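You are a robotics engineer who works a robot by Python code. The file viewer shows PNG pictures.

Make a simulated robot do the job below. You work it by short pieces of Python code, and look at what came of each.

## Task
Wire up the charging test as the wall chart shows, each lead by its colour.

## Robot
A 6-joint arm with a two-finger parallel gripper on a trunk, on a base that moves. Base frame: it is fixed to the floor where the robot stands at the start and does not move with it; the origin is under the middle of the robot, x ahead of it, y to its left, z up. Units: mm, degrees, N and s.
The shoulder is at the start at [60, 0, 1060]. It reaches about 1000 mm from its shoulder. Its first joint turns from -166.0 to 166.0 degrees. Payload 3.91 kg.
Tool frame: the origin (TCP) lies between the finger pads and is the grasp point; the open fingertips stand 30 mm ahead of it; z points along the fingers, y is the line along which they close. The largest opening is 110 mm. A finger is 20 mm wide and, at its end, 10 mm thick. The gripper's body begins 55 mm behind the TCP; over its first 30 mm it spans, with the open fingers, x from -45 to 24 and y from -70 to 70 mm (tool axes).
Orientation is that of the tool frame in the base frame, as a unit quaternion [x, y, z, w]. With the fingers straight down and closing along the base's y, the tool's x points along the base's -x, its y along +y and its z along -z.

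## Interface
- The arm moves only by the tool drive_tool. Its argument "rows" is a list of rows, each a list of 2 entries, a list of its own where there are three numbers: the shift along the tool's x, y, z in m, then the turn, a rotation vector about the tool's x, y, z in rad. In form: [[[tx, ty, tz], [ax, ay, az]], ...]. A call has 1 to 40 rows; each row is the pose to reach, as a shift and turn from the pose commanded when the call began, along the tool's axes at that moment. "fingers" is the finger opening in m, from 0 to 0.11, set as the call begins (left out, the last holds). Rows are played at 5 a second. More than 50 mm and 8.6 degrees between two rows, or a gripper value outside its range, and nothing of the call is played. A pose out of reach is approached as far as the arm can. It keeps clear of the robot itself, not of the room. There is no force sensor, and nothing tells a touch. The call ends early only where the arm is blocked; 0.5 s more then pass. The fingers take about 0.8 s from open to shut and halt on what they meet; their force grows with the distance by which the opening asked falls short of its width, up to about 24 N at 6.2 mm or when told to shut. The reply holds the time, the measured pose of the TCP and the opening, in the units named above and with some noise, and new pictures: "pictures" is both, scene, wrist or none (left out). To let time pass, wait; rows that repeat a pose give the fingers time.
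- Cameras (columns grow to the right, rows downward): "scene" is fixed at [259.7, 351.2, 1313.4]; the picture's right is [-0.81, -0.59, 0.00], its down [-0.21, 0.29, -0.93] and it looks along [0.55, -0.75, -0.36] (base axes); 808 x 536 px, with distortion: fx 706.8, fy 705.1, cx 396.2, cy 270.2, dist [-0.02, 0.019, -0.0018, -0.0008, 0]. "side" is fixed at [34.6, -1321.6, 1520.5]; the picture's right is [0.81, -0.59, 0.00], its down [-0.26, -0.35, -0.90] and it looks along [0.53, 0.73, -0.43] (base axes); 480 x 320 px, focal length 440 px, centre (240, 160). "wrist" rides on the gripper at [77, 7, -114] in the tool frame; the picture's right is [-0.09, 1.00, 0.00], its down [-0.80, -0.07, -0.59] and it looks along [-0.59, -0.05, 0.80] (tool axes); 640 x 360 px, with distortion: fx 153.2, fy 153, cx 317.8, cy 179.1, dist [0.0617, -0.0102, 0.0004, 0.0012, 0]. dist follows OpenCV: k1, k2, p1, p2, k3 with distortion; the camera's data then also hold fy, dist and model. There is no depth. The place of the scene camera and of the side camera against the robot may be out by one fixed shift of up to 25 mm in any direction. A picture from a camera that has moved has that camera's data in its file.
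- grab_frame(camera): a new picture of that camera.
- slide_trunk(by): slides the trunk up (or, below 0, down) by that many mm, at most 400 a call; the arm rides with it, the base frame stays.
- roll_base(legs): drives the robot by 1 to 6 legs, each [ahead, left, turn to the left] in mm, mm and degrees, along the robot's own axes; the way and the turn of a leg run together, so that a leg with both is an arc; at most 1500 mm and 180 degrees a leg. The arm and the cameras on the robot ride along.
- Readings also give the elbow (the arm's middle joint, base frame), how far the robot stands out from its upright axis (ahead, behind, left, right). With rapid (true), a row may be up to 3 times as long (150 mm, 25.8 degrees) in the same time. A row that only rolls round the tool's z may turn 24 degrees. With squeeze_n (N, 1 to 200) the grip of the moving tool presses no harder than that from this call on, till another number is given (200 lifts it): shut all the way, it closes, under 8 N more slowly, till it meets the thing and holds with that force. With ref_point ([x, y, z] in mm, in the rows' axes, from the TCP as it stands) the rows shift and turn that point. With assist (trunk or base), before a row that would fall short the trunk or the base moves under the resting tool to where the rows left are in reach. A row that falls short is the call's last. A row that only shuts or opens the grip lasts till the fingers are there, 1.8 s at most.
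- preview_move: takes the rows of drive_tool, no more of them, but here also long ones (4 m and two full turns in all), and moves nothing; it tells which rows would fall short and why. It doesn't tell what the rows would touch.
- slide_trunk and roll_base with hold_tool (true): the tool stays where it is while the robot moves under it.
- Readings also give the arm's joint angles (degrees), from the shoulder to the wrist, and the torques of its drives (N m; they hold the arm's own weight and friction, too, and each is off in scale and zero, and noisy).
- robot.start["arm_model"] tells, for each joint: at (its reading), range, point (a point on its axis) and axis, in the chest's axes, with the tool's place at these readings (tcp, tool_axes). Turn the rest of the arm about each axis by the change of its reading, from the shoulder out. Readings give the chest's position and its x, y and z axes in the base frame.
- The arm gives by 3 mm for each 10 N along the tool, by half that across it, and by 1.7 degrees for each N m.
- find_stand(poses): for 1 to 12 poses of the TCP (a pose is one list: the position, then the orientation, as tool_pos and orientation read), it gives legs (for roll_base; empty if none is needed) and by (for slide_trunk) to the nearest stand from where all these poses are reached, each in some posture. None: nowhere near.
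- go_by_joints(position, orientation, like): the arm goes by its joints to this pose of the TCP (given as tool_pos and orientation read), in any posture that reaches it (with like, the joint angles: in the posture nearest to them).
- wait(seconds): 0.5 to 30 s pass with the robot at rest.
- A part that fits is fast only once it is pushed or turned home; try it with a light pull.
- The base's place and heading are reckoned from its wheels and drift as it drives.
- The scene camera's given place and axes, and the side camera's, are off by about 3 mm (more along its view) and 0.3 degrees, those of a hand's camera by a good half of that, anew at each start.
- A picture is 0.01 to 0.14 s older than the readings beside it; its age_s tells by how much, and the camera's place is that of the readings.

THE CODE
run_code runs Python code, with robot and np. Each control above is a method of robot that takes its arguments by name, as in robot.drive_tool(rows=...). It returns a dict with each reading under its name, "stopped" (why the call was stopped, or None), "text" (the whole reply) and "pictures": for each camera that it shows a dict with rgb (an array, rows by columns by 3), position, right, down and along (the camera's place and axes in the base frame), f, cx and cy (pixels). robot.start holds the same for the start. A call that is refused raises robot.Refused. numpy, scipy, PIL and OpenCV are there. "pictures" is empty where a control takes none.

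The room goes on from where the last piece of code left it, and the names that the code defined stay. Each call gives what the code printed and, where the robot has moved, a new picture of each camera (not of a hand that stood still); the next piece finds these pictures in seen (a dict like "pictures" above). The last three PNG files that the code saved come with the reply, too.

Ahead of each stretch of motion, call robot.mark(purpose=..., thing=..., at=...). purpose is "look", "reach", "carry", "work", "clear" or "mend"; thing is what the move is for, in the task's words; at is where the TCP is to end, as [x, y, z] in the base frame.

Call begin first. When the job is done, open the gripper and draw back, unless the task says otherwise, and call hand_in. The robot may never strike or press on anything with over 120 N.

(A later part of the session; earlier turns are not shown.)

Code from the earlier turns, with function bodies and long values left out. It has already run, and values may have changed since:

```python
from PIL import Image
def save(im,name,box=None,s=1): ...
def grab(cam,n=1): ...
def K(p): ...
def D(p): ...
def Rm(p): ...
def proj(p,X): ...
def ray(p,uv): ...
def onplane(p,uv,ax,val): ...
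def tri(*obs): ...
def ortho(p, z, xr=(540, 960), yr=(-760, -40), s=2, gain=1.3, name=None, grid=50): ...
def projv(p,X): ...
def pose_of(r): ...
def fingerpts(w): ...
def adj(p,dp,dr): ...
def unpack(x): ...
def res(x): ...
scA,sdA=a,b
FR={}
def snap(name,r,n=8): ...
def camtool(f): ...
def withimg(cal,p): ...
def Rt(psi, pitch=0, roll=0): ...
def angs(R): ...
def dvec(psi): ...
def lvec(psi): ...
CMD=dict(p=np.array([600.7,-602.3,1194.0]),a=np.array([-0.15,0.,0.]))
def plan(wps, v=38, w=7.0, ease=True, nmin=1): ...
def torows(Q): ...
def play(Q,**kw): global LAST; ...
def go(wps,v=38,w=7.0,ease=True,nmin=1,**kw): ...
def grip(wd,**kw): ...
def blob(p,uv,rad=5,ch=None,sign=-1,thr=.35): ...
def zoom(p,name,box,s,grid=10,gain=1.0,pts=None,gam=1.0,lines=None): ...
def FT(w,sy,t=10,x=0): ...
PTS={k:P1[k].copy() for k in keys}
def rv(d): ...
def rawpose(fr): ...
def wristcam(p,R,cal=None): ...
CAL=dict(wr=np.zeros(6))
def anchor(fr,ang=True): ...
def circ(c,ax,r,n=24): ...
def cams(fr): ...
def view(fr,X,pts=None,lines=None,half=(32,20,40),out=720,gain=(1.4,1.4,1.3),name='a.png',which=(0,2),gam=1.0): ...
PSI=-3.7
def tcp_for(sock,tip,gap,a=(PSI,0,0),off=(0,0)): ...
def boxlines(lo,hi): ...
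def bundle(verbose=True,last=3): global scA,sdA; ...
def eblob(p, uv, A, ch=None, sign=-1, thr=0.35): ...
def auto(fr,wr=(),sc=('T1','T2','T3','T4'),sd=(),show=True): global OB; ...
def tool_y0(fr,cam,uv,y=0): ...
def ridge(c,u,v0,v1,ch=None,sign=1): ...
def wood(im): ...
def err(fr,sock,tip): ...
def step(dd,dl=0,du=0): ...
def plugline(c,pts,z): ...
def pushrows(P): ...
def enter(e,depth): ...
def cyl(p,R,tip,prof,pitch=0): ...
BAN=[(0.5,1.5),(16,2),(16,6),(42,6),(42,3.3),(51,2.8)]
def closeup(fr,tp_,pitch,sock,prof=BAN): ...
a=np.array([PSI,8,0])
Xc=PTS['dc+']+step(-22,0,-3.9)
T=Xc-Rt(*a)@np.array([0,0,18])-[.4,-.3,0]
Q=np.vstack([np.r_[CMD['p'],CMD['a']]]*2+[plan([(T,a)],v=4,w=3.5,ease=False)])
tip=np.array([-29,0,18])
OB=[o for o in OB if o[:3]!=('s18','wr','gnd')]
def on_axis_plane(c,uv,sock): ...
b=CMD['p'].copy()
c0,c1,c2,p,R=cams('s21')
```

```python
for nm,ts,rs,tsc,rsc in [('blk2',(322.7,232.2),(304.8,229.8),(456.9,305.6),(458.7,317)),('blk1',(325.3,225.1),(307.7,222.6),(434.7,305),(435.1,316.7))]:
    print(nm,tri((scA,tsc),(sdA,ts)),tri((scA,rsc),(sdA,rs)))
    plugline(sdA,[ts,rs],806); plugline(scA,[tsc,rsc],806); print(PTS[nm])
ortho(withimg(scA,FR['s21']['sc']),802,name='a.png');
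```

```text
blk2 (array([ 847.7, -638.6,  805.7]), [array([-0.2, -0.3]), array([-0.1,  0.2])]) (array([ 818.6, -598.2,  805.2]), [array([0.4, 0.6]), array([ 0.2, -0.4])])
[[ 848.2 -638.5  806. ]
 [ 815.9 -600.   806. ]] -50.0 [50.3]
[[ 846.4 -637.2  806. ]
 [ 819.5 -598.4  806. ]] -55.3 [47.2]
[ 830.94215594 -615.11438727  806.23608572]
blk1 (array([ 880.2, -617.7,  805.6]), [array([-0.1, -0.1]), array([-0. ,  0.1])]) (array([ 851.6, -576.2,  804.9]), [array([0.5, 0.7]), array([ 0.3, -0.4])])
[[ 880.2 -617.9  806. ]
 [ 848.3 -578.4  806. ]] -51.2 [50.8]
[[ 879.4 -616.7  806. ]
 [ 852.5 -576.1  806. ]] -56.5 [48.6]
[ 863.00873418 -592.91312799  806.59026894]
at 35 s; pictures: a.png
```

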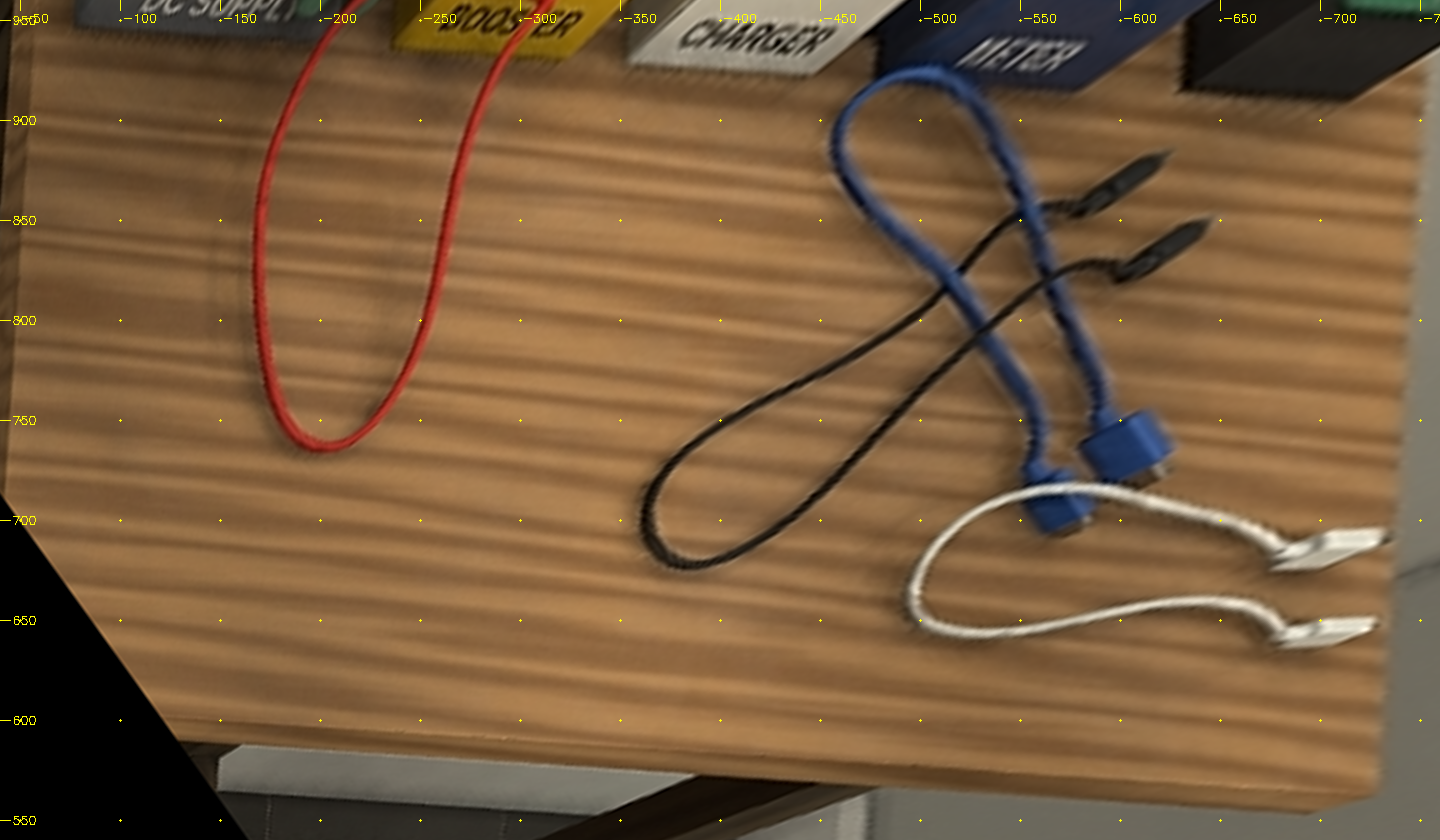

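```python
robot.mark(purpose='clear',thing='red plug in DC SUPPLY +',at=[895,-180,905])
r=grip(28)
psi=-54.5; G=np.array([847.7,-638.8,831.])-28.5*dvec(psi)
OFF=np.array([.5,-.5,.2])
robot.mark(purpose='reach',thing='black lead, first plug',at=G.tolist())
r=go([(CMD['p']+step(-14,0,32),(PSI,6,0)),([865,-260,925],(-14,2,0)),([832,-560,905],-50),(G+[0,0,32]-OFF,psi),(G+[0,0,16]-OFF,psi)],v=36)
f=snap('s22',r)
auto('s22',wr=(),sd=('T1','T2','T3','T4')); p,R=rawpose('s22'); print(p,angs(R))
Xp=[np.array([847.7,-638.8,806])-s*dvec(psi) for s in(0,16,42,51)]
view('s22',G-[0,0,25],pts=Xp,half=(30,20,40),gain=(1.8,1.4,1.6))
view('s22',PTS['dc+']-18*dvec(PSI),pts=[PTS['dc+']+step(-x) for x in(0,26,35)],half=(24,14,30),gain=(1.6,1.4,1.8),name='b.png',which=(0,1))
```

```text
t 36.0 rows 1 cmd [ 921.7 -175.8  858.3] [-3.7  8.   0. ] meas-cmd [ 0.3 -0.2 -0.5] [ 0.15  0.04 -0.21] w 27.9 
   q [-23.8, 62.7, 0.0, 61.5, -5.2, 48.8, 30.8] tau [-0.84, -28.9, 0.3, -6.22, -0.89, -0.04, 0.08] chest [228.9, -372.0, 1058.5]
t 40.5 rows 17 cmd [ 830.6 -615.1  846.8] [-54.5   0.    0. ] meas-cmd [-0.1  0.2  0.9] [-0.12 -0.15 -0.21] w 27.9 
   q [17.9, 59.5, 0.0, 70.2, 0.0, 50.4, 36.7] tau [-0.81, -27.7, 0.54, -4.81, -0.75, -0.03, 0.04] chest [229.4, -373.0, 1059.8]
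 sc T1 [489.52 259.67] [-0.14  0.52] 34
 sc T2 [476.58 259.61] [-0.39  0.5 ] 37
 sc T3 [445.62 259.54] [-0.39  0.5 ] 30
 sc T4 [433.45 259.51] [0.13 0.49] 34
 skip sd T1
 sd T2 [305.18 203.55] [0.09 2.  ] 41
 skip sd T3
 skip sd T4
[ 830.7729993  -615.47281556  847.87069103] [-54.50101864  -0.18853019   0.05460275]
  cam 0 box (428, 281, 488, 341) s 12 xoff 0
  cam 2 box (277, 112, 357, 192) s 9 xoff 720
  cam 0 box (199, 358, 247, 406) s 15 xoff 0
  cam 1 box (231, 143, 259, 171) s 25 xoff 720
at 41 s; pictures: scene, wrist, side, a.png, b.png
```

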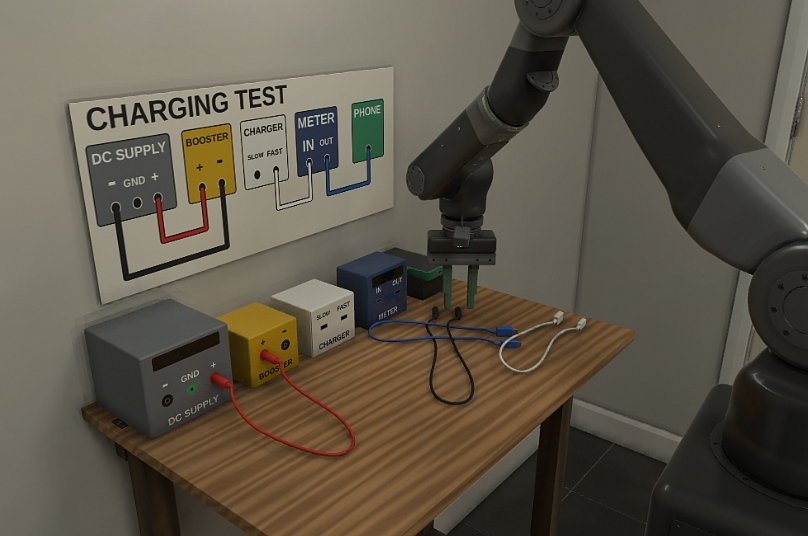

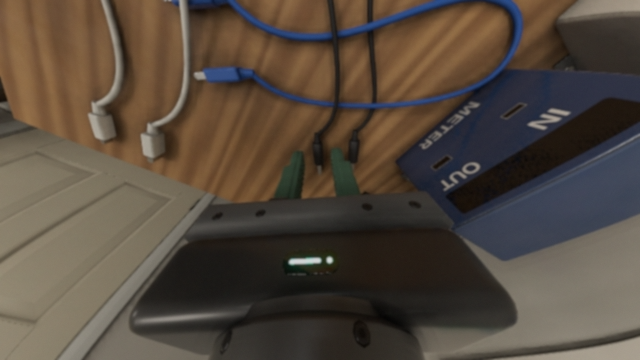

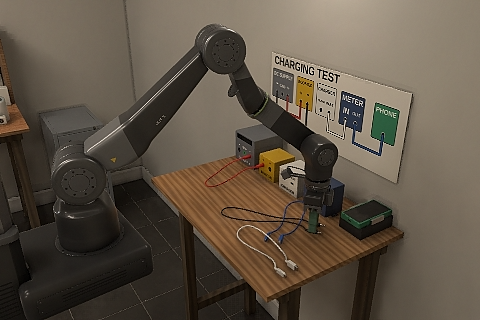

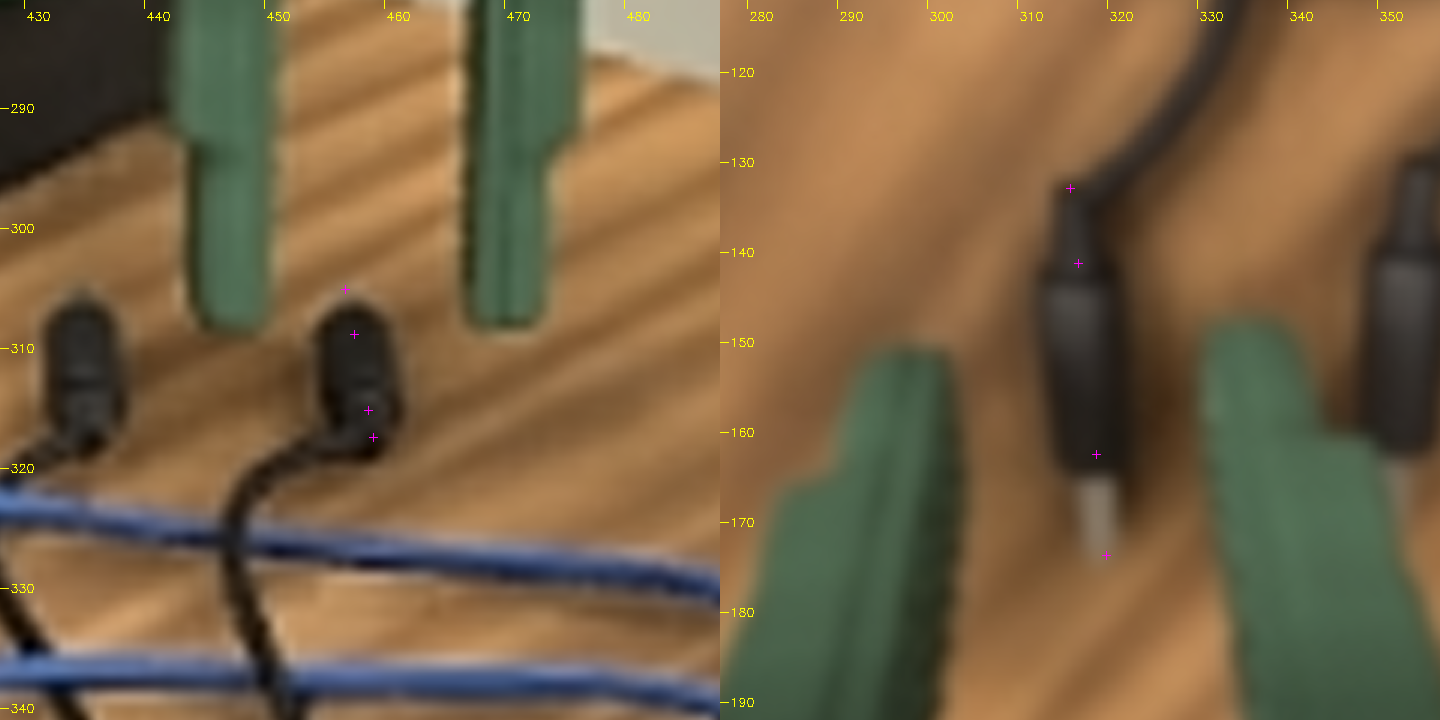

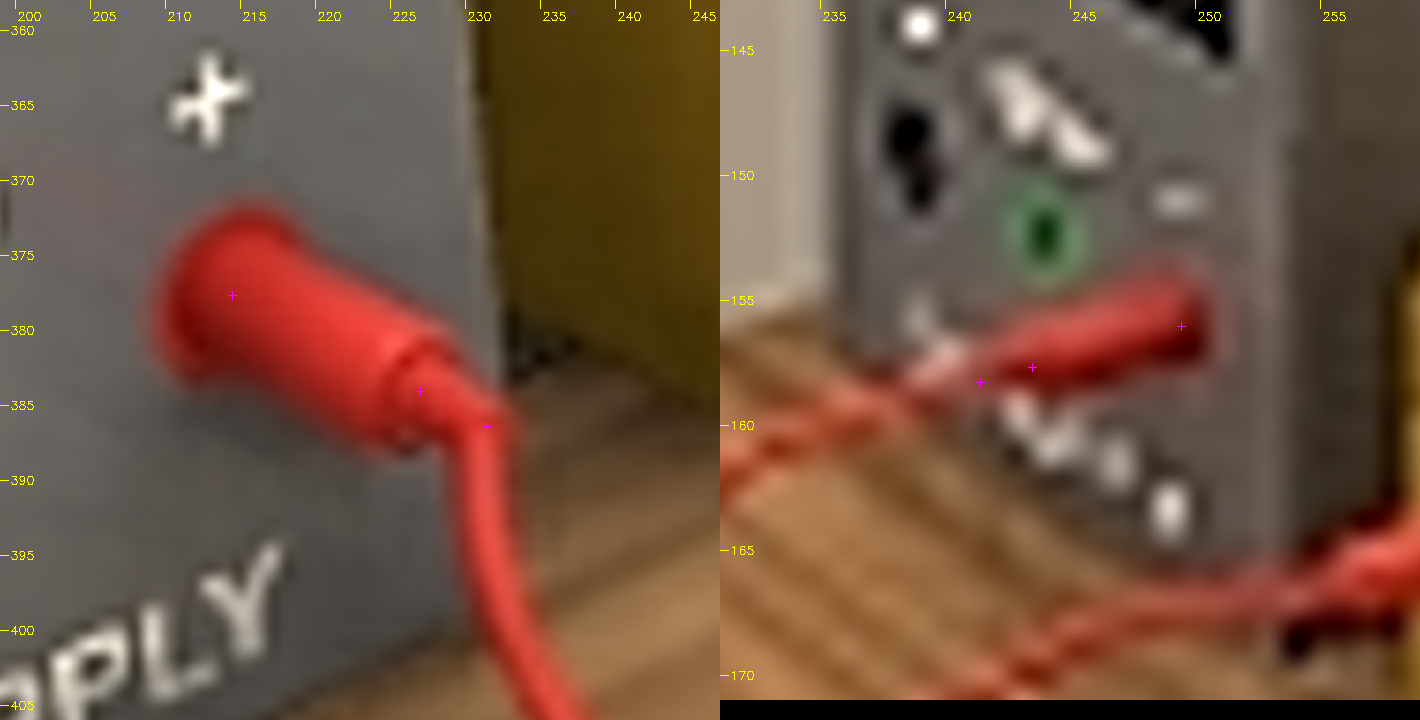

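```python
OB=[o for o in OB if not(o[0]=='s22' and o[1]=='sd')]
auto('s22',wr=('in','out'),sc=(),sd=()); bundle(last=1)
p,R=CAL['T']['s22']; OFF=p-CMD['p']; print('OFF',OFF)
G=np.array([847.7,-638.8,830.3])-28.2*dvec(psi)-.4*lvec(psi)
r=go([(G-OFF,psi)],v=7,ease=False)
r=grip(0)
f=snap('s23',r); auto('s23',wr=('in','out')); bundle(last=1)
tip=np.array([-28.2,0,24.3])
def closeup2(fr,tp_,pitch,prof=BAN,g=2.0,gam=.8,L=None,extra=None):
    c0,c1,c2,p,R=cams(fr); L=cyl(p,R,np.array(tp_),prof,pitch) if L is None else L; rows=[]
    for LL in (L,[]):
        X=p+R@[-5,0,25]; ex=None if (extra is None or not LL) else np.array(extra)
        u=projv(c0,X)[0].astype(int); a=zoom(c0,None,(u[0]-21,u[1]-16,u[0]+21,u[1]+19),14,5,g,lines=[projv(c0,l) for l in LL],gam=gam,pts=None if ex is None else projv(c0,ex))
        u=projv(c1,X)[0].astype(int); b=zoom(c1,None,(u[0]-14,u[1]-10,u[0]+14,u[1]+10),24,5,g,lines=[projv(c1,l) for l in LL],gam=gam,pts=None if ex is None else projv(c1,ex))
        b=np.vstack([b,np.zeros((10,b.shape[1],3),np.uint8)])
        c=zoom(c2,None,(298,128,340,198),7,5,g,lines=[projv(c2,l) for l in LL],gam=gam,pts=None if ex is None else projv(c2,ex))
        rows.append(np.hstack([a,b,c]))
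    Image.fromarray(np.vstack(rows)).save('a.png')
closeup2('s23',tip,0,g=1.5)
zoom(cams('s22')[2],'b.png',(70,0,270,170),8,10,1.4)
```

```text
wr in [512.84 110.43] [-0.65  0.53] 46
 wr out [440.81 162.29] [-0.28  0.25] 50
cost 110.9 n 286
sc [15.65 -7.08 -1.72] [ 0.04  0.13 -0.43] sd [15.31 -8.99  2.58] [ 0.1  -0.01 -0.09] wr [-0.98  0.91  1.75  0.05 -0.03  0.01] z,psi,d [844.39  -3.78 950.61  23.2  -63.5   45.96  25.26]
s22 [ 0.18  0.3  -0.56  0.01 -0.06 -0.02] [ 830.95 -615.17  847.31] [-54.52  -0.16   0.12]
OFF [ 0.30052365 -0.07518561  0.51390294]
t 41.5 rows 3 cmd [ 830.7 -616.   829.8] [-54.5   0.    0. ] meas-cmd [-0.1  0.7  0.1] [-0.12 -0.2  -0.11] w 27.9 
   q [18.0, 61.2, 0.0, 70.0, 0.1, 48.9, 36.6] tau [-1.07, -27.25, 0.07, -5.1, -0.58, -0.09, 0.04] chest [229.5, -373.1, 1059.8]
t 42.3 rows 1 cmd [ 830.7 -616.   829.8] [-54.5   0.    0. ] meas-cmd [-0.2  0.6  0. ] [-0.01  0.1   0.05] w 11.0 
   q [18.0, 61.1, 0.0, 70.2, -0.1, 48.6, 36.8] tau [-0.85, -28.13, 0.34, -4.52, -0.65, -0.06, -0.03] chest [229.4, -373.1, 1059.8]
 wr in [545.98 115.42] [-3.06  1.07] 53
 wr out [457.43 172.57] [-1.56  0.25] 49
 sc T1 [489.45 269.45] [ 0.21 -0.03] 32
 sc T2 [476.63 269.4 ] [-0.02 -0.04] 36
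 sc T3 [445.86 269.15] [-0.05 -0.21] 28
 sc T4 [433.49 269.38] [0.18 0.06] 31
cost 113.8 n 292
sc [15.54 -7.03 -1.68] [ 0.04  0.13 -0.43] sd [15.2  -9.27  2.85] [ 0.1  -0.01 -0.09] wr [-0.96  0.91  1.71  0.04 -0.02  0.01] z,psi,d [844.33  -3.78 950.62  23.21 -63.51  45.97  25.27]
s23 [-0.2   0.47  0.43  0.04 -0.09  0.01] [ 831.15 -616.72  829.84] [-54.51   0.04   0.17]
at 42 s; pictures: scene, wrist, side, a.png, b.png
```

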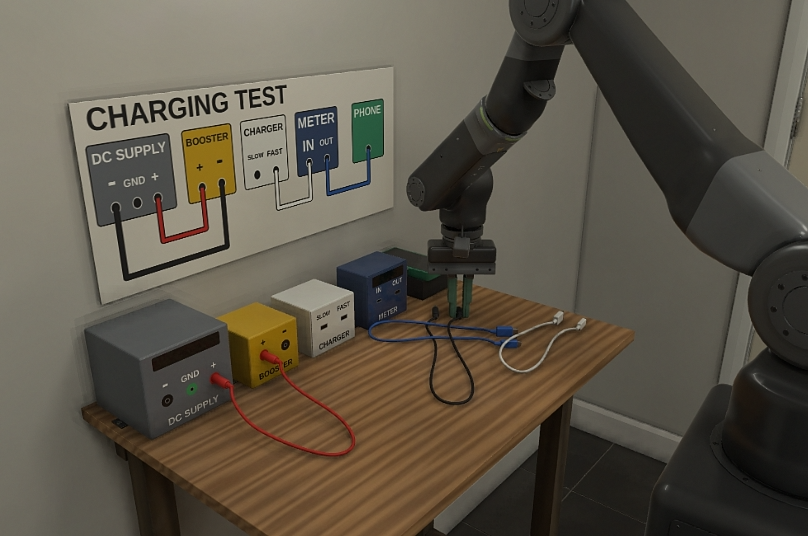

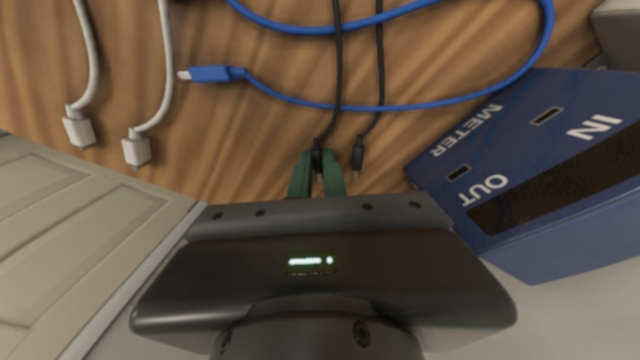

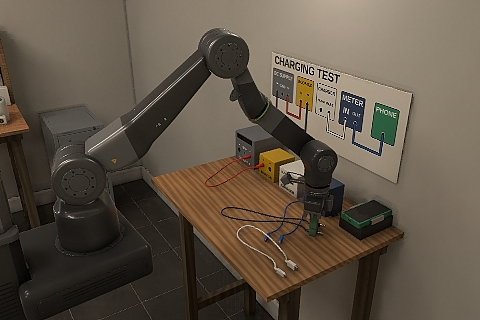

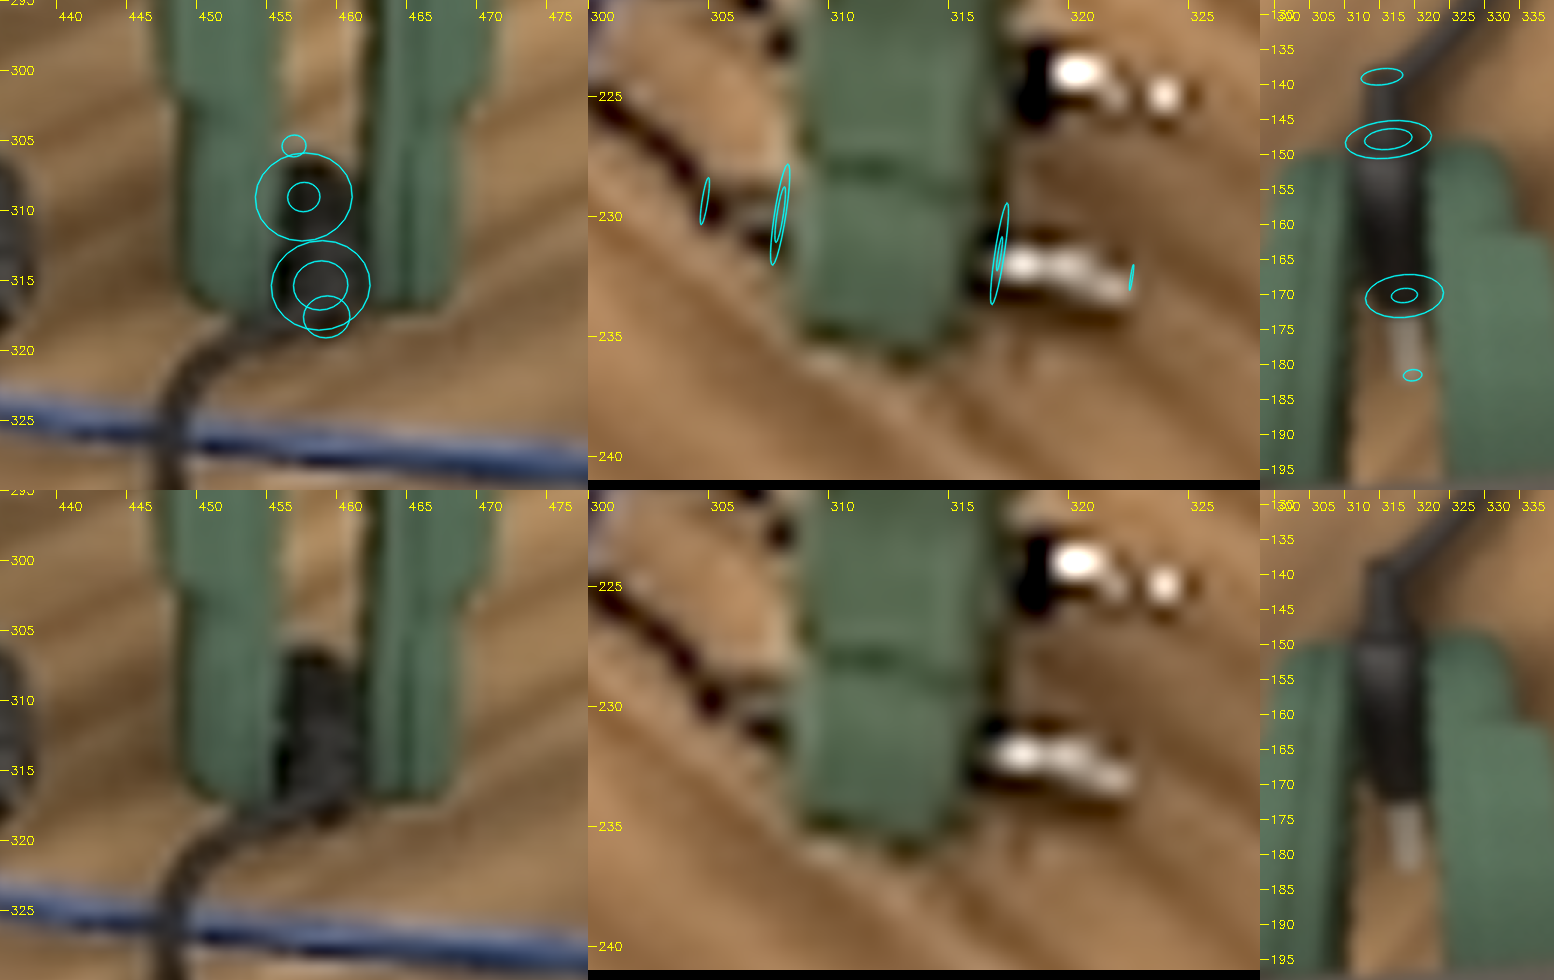

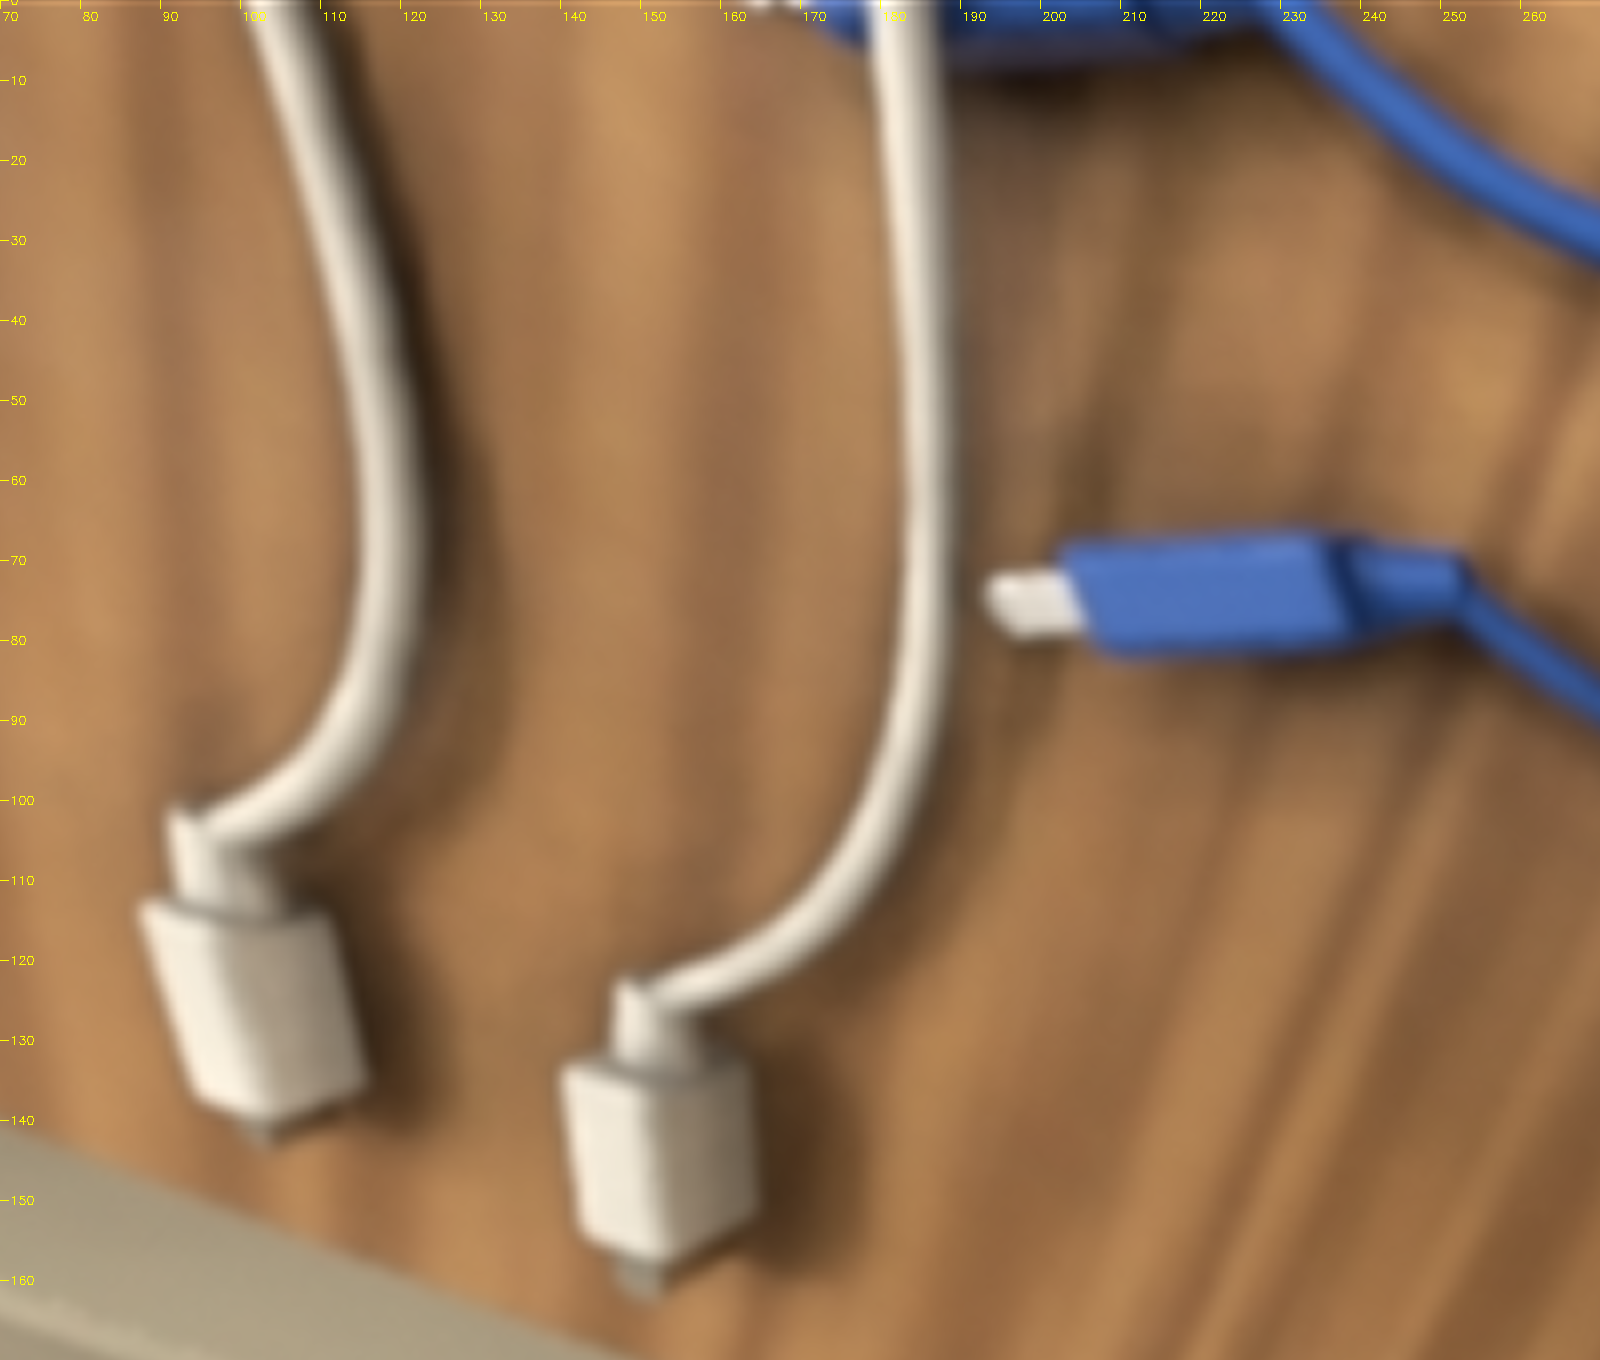

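```python
tip=np.array([-27.8,-.3,24.3]); OFF=np.array([.45,-.3,-.2])
T=tcp_for('dc-',tip,4)-OFF
robot.mark(purpose='carry',thing='black lead to DC SUPPLY -',at=tcp_for('dc-',tip,-16).tolist())
r=go([([824,-606,870],-52),([785,-500,955],-35),([775,-280,965],-12),([815,-125,915],PSI),(T-35*dvec(PSI)+[0,0,4],PSI),(T-8*dvec(PSI),PSI),(T,PSI)],v=32)
f=snap('s24',r)
auto('s24',wr=('gnd','b-','slow','fast')); bundle(last=1); e=err('s24','dc-',tip)
closeup2('s24',tip,0,g=2.2,extra=[PTS['dc-']])
```

```text
t 48.1 rows 24 cmd [ 913.4 -102.5  869.1] [-3.7  0.   0. ] meas-cmd [-0.1 -0.9 -0.5] [ 0.03  0.12 -0.11] w 11.0 
   q [-28.7, 66.4, 0.0, 49.6, -0.2, 63.8, 32.7] tau [-0.8, -31.3, 0.4, -6.57, -0.76, -0.04, 0.0] chest [230.7, -371.3, 1059.6]
 wr gnd [286.38 187.62] [-2.59  0.91] 36
 wr b- [151.29 196.84] [-0.42  0.53] 62
 wr slow [ 83.68 201.21] [-0.05  0.49] 98
 wr fast [ 47.52 203.72] [0.21 0.43] 87
 sc T1 [218.04 337.44] [-0.56  0.57] 43
 sc T2 [203.54 344.01] [-0.72  1.06] 38
 sc T3 [166.13 359.66] [-0.85  0.92] 36
 sc T4 [150.11 366.57] [-0.61  0.94] 34
cost 130.1 n 300
sc [16.02 -6.98 -1.92] [ 0.03  0.13 -0.45] sd [15.28 -9.06  2.79] [ 0.1 -0.  -0.1] wr [-0.99  0.96  1.77  0.06 -0.02  0.03] z,psi,d [844.35  -3.79 950.63  23.21 -63.48  45.96  25.26]
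s24 [-1.1   1.82  0.11 -0.07 -0.03  0.03] [ 912.58 -101.59  868.57] [-3.62  0.11 -0.  ]
  big ('s24', 'wr', 'gnd') [ 1.14 -0.08]
tip rel. socket (depth,left,up) [-5.32  1.31 -0.24] ang [-3.62  0.11 -0.  ]
at 48 s; pictures: scene, wrist, side, a.png
```

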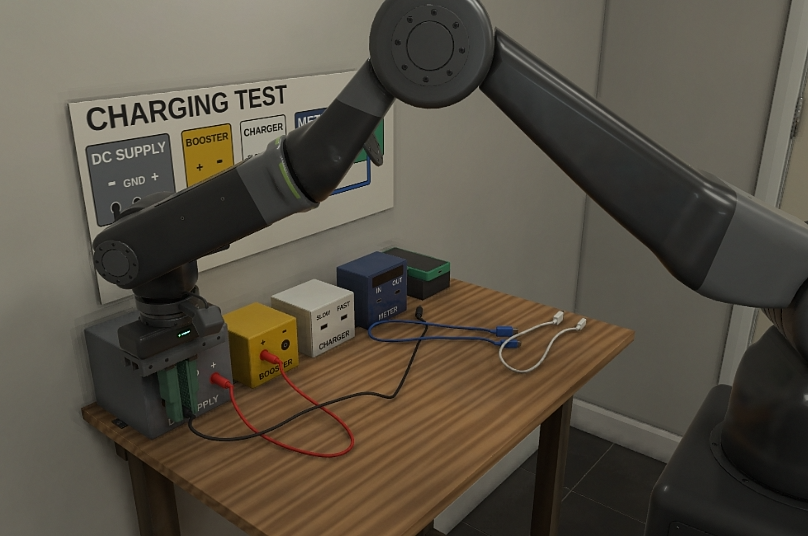

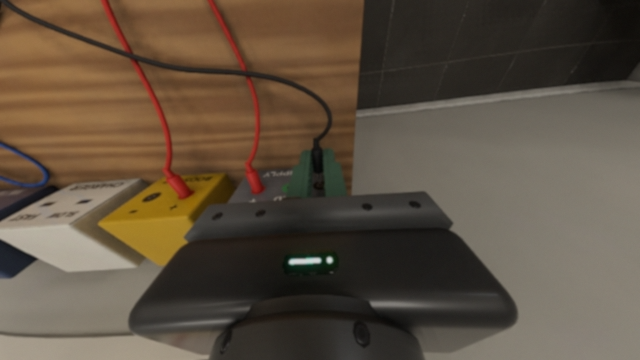

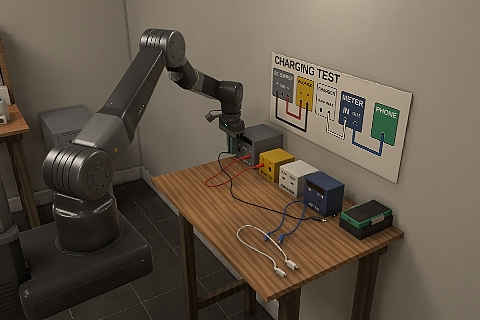

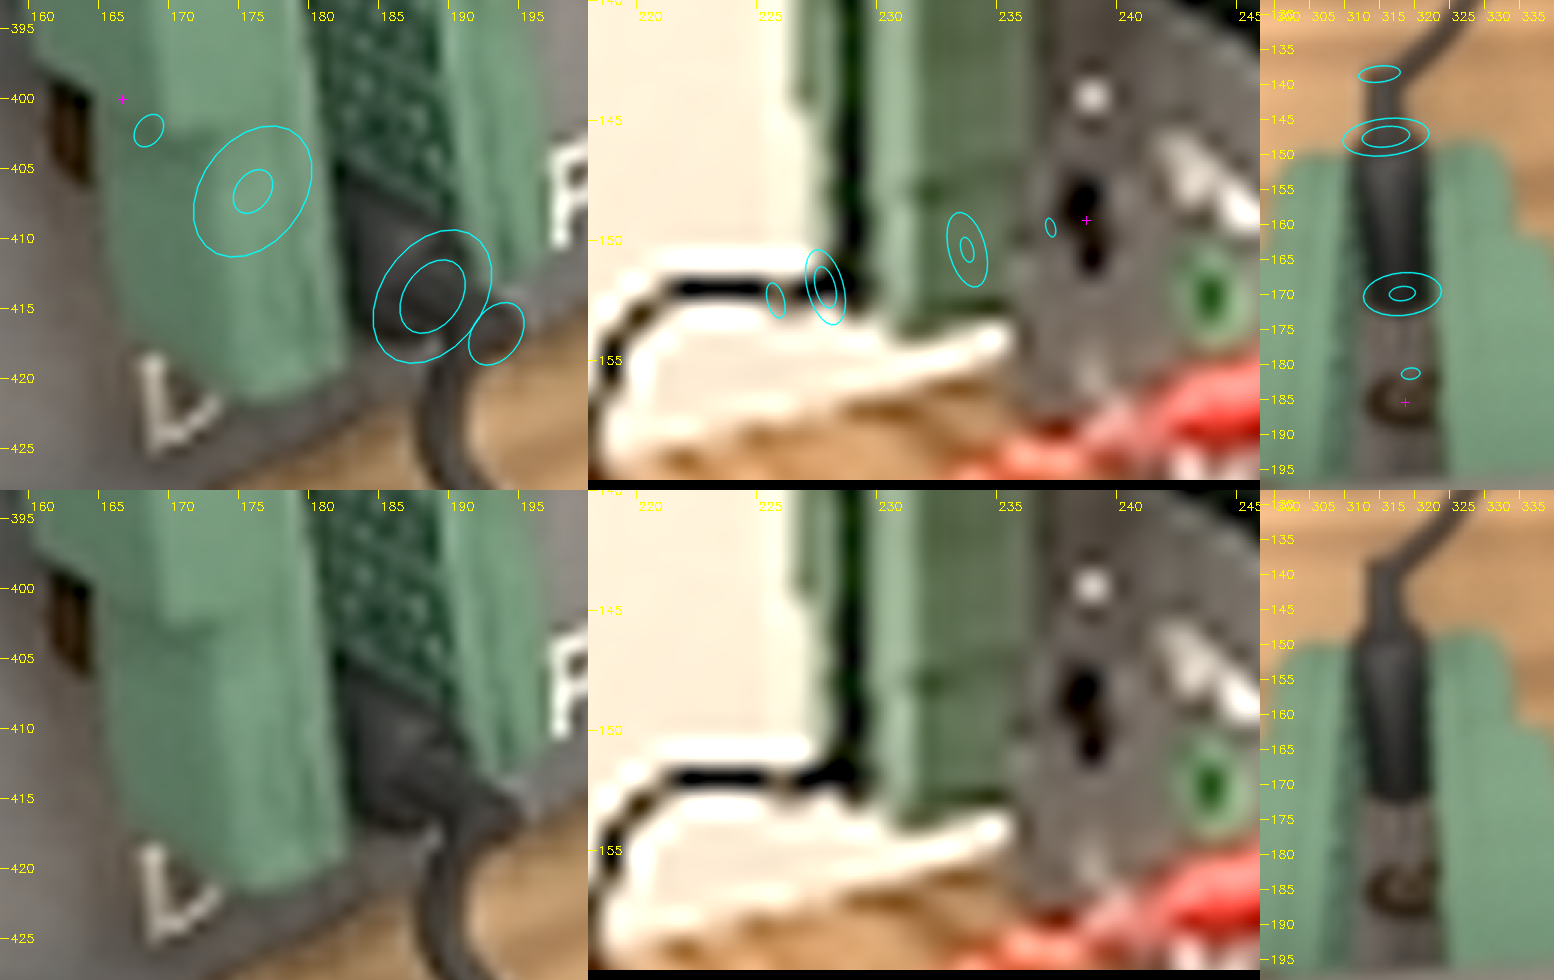

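```python
OB=[o for o in OB if o[:3]!=('s24','wr','gnd')]
bundle(last=1); tip=np.array([-27.8,-.3,24.1]); e=err('s24','dc-',tip)
def ring(k,r): return circ(PTS[k],dvec(PSI),r)
def wclose(fr,sock,tip,name='a.png',g=2.5,L=None):
    c0,c1,c2,p,R=cams(fr); L=(cyl(p,R,tip,BAN)+[ring(sock,8.2),ring(sock,2.2)]) if L is None else L
    Image.fromarray(np.hstack([zoom(c2,None,(306,164,332,196),28,2,g,lines=[projv(c2,l) for l in L]),zoom(c2,None,(306,164,332,196),28,2,g)])).save(name)
wclose('s24','dc-',tip)
```

```text
cost 118.3 n 299
sc [15.67 -7.2  -1.66] [ 0.04  0.13 -0.43] sd [15.23 -9.16  2.75] [ 0.1  -0.01 -0.1 ] wr [-0.97  0.92  1.76  0.05 -0.02  0.02] z,psi,d [844.32  -3.78 950.66  23.21 -63.48  45.96  25.27]
s24 [-0.23  0.94 -0.46 -0.11  0.01 -0.08] [ 913.44 -102.47  867.99] [-3.73  0.07 -0.04]
tip rel. socket (depth,left,up) [-4.42  0.33 -0.64] ang [-3.73  0.07 -0.04]
at 48 s; pictures: a.png
```

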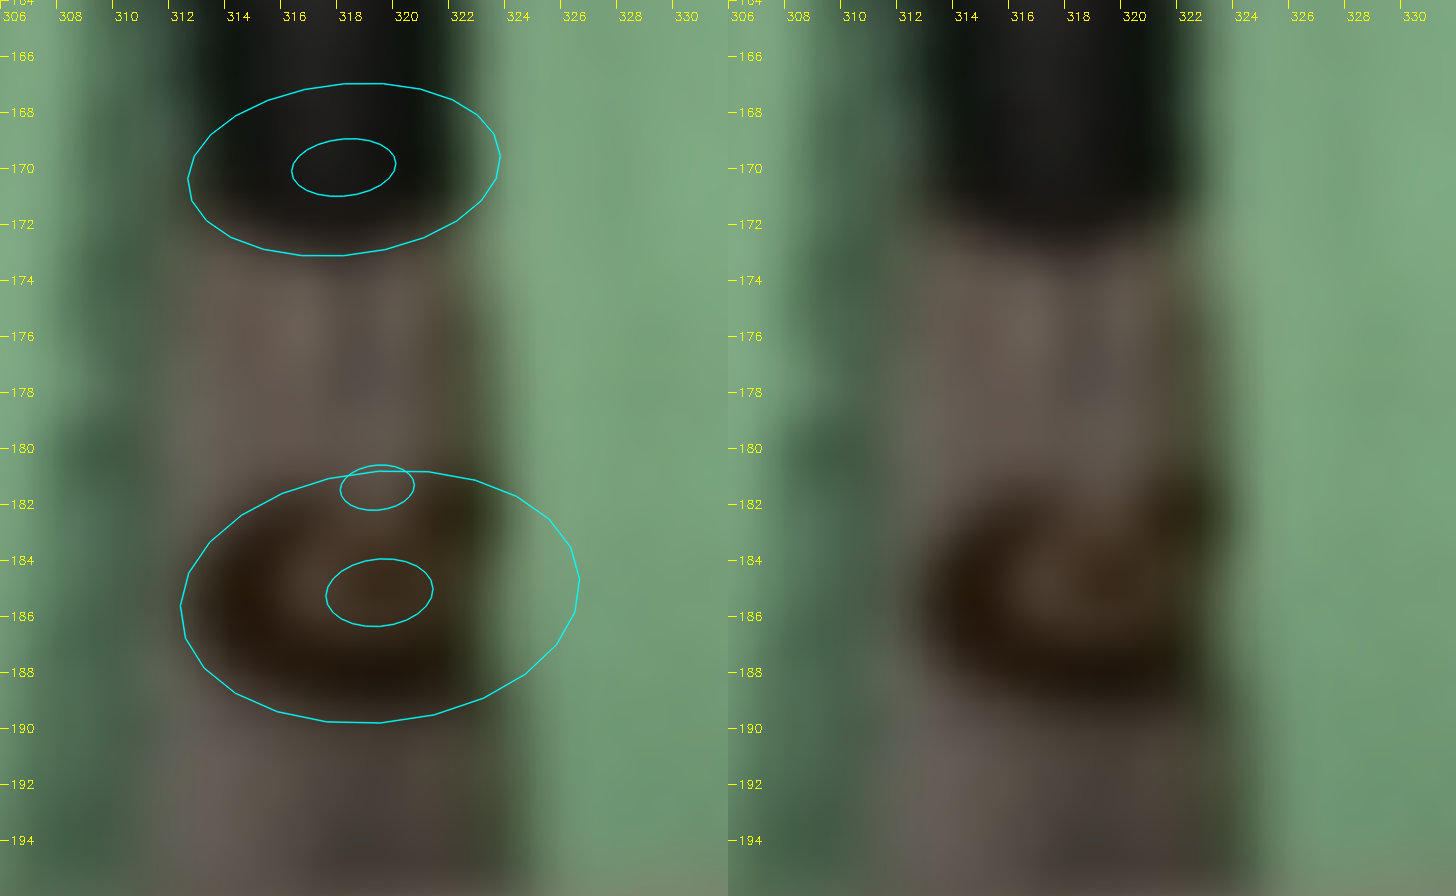

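```python
def insert(e,tip,full,pitch=None,first=5.0,over=5.0,pull=1.9,lim=-1.6,tag=None,vis=(),dpsi=0):
    a0=CMD['a'].copy(); a1=a0.copy(); a1[0]+=dpsi
    if pitch is not None: a1[1]=pitch
    t0=CMD['p']+Rt(*a0)@tip+step(-e[0],-e[1],-e[2])   # commanded tip at the face
    P=lambda d: np.r_[t0+step(d)-Rt(*a1)@tip,a1]
    ds=np.maximum(np.r_[-2.0,-1.2,np.linspace(-1.2,first,int(np.ceil((first+1.2)/2.6))+1)[1:]],e[0])
    play([P(d) for d in ds])
    if LAST['joint torques'][5]<lim: print('NOT ENTERED'); return P,False
    play([P(d) for d in np.r_[np.linspace(first,full+over-1.5,int(np.ceil((full+over-1.5-first)/3))+1)[1:],full+over]])
    return P,True
robot.mark(purpose='work',thing='black plug into DC SUPPLY -',at=tcp_for('dc-',tip,-16).tolist())
P,ok=insert(e,tip,16,pitch=2.0)
f=snap('s25',LAST); auto('s25',wr=('b-','slow','fast'),show=False); bundle(last=1); e=err('s25','dc-',tip)
if ok and e[0]>15.2:
    play([P(17.5),P(14.1)])
    f=snap('s26',LAST); auto('s26',wr=('b-','slow','fast'),show=False); bundle(last=1); e=err('s26','dc-',tip)
    fr='s26'
else: fr='s25'
closeup2(fr,tip,0,g=2.2,extra=[PTS['dc-']+step(-x) for x in (0,26,35)])
ortho(cams(fr)[0],802,name='b.png');
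```

```text
t 49.4 rows 5 cmd [ 921.9 -103.4  868.7] [-3.7  2.   0. ] meas-cmd [-0.5 -0.4 -0.1] [ 0.03 -0.28 -0.06] w 11.0 
   q [-28.5, 66.8, 0.0, 49.1, -1.0, 62.6, 32.8] tau [0.74, -30.62, 0.24, -8.15, -1.19, -0.64, 0.04] chest [230.3, -371.2, 1059.6]
t 50.8 rows 6 cmd [ 937.9 -104.4  868.7] [-3.7  2.   0. ] meas-cmd [-6.5 -0.3 -0.2] [ 0.03 -0.62 -0.19] w 11.0 
   q [-28.0, 68.4, 0.0, 45.5, -1.0, 65.0, 32.2] tau [4.37, -32.42, 0.12, -11.89, -2.58, -3.1, -0.04] chest [228.0, -371.5, 1059.5]
cost 121.0 n 306
sc [15.76 -7.22 -1.68] [ 0.04  0.14 -0.43] sd [15.27 -9.1   2.71] [ 0.1 -0.  -0.1] wr [-0.99  0.93  1.76  0.05 -0.02  0.03] z,psi,d [844.32  -3.79 950.65  23.2  -63.48  45.96  25.26]
s25 [ 0.14  0.26  0.15 -0.02  0.02  0.02] [ 932.66 -104.57  868.31] [-3.62  1.32 -0.16]
tip rel. socket (depth,left,up) [15.42 -0.48  0.29] ang [-3.62  1.32 -0.16]
t 51.5 rows 2 cmd [ 931.  -103.9  868.7] [-3.7  2.   0. ] meas-cmd [-0.  -0.9 -0.4] [-0.08 -0.04 -0.16] w 11.0 
   q [-28.2, 67.8, 0.0, 46.9, -1.3, 63.6, 32.5] tau [0.31, -31.17, 0.34, -7.0, -1.14, 0.18, -0.04] chest [228.5, -371.4, 1059.2]
cost 124.2 n 313
sc [15.71 -7.23 -1.67] [ 0.04  0.13 -0.43] sd [15.2  -9.1   2.74] [ 0.1 -0.  -0.1] wr [-0.99  0.94  1.77  0.05 -0.02  0.03] z,psi,d [844.32  -3.79 950.68  23.21 -63.48  45.95  25.25]
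s26 [-0.32  0.04  0.02 -0.01  0.01 -0.03] [ 932.3  -104.19  868.32] [-3.67  1.95 -0.02]
tip rel. socket (depth,left,up) [15.26 -0.09  0.62] ang [-3.67  1.95 -0.02]
at 52 s; pictures: scene, wrist, side, a.png, b.png
```

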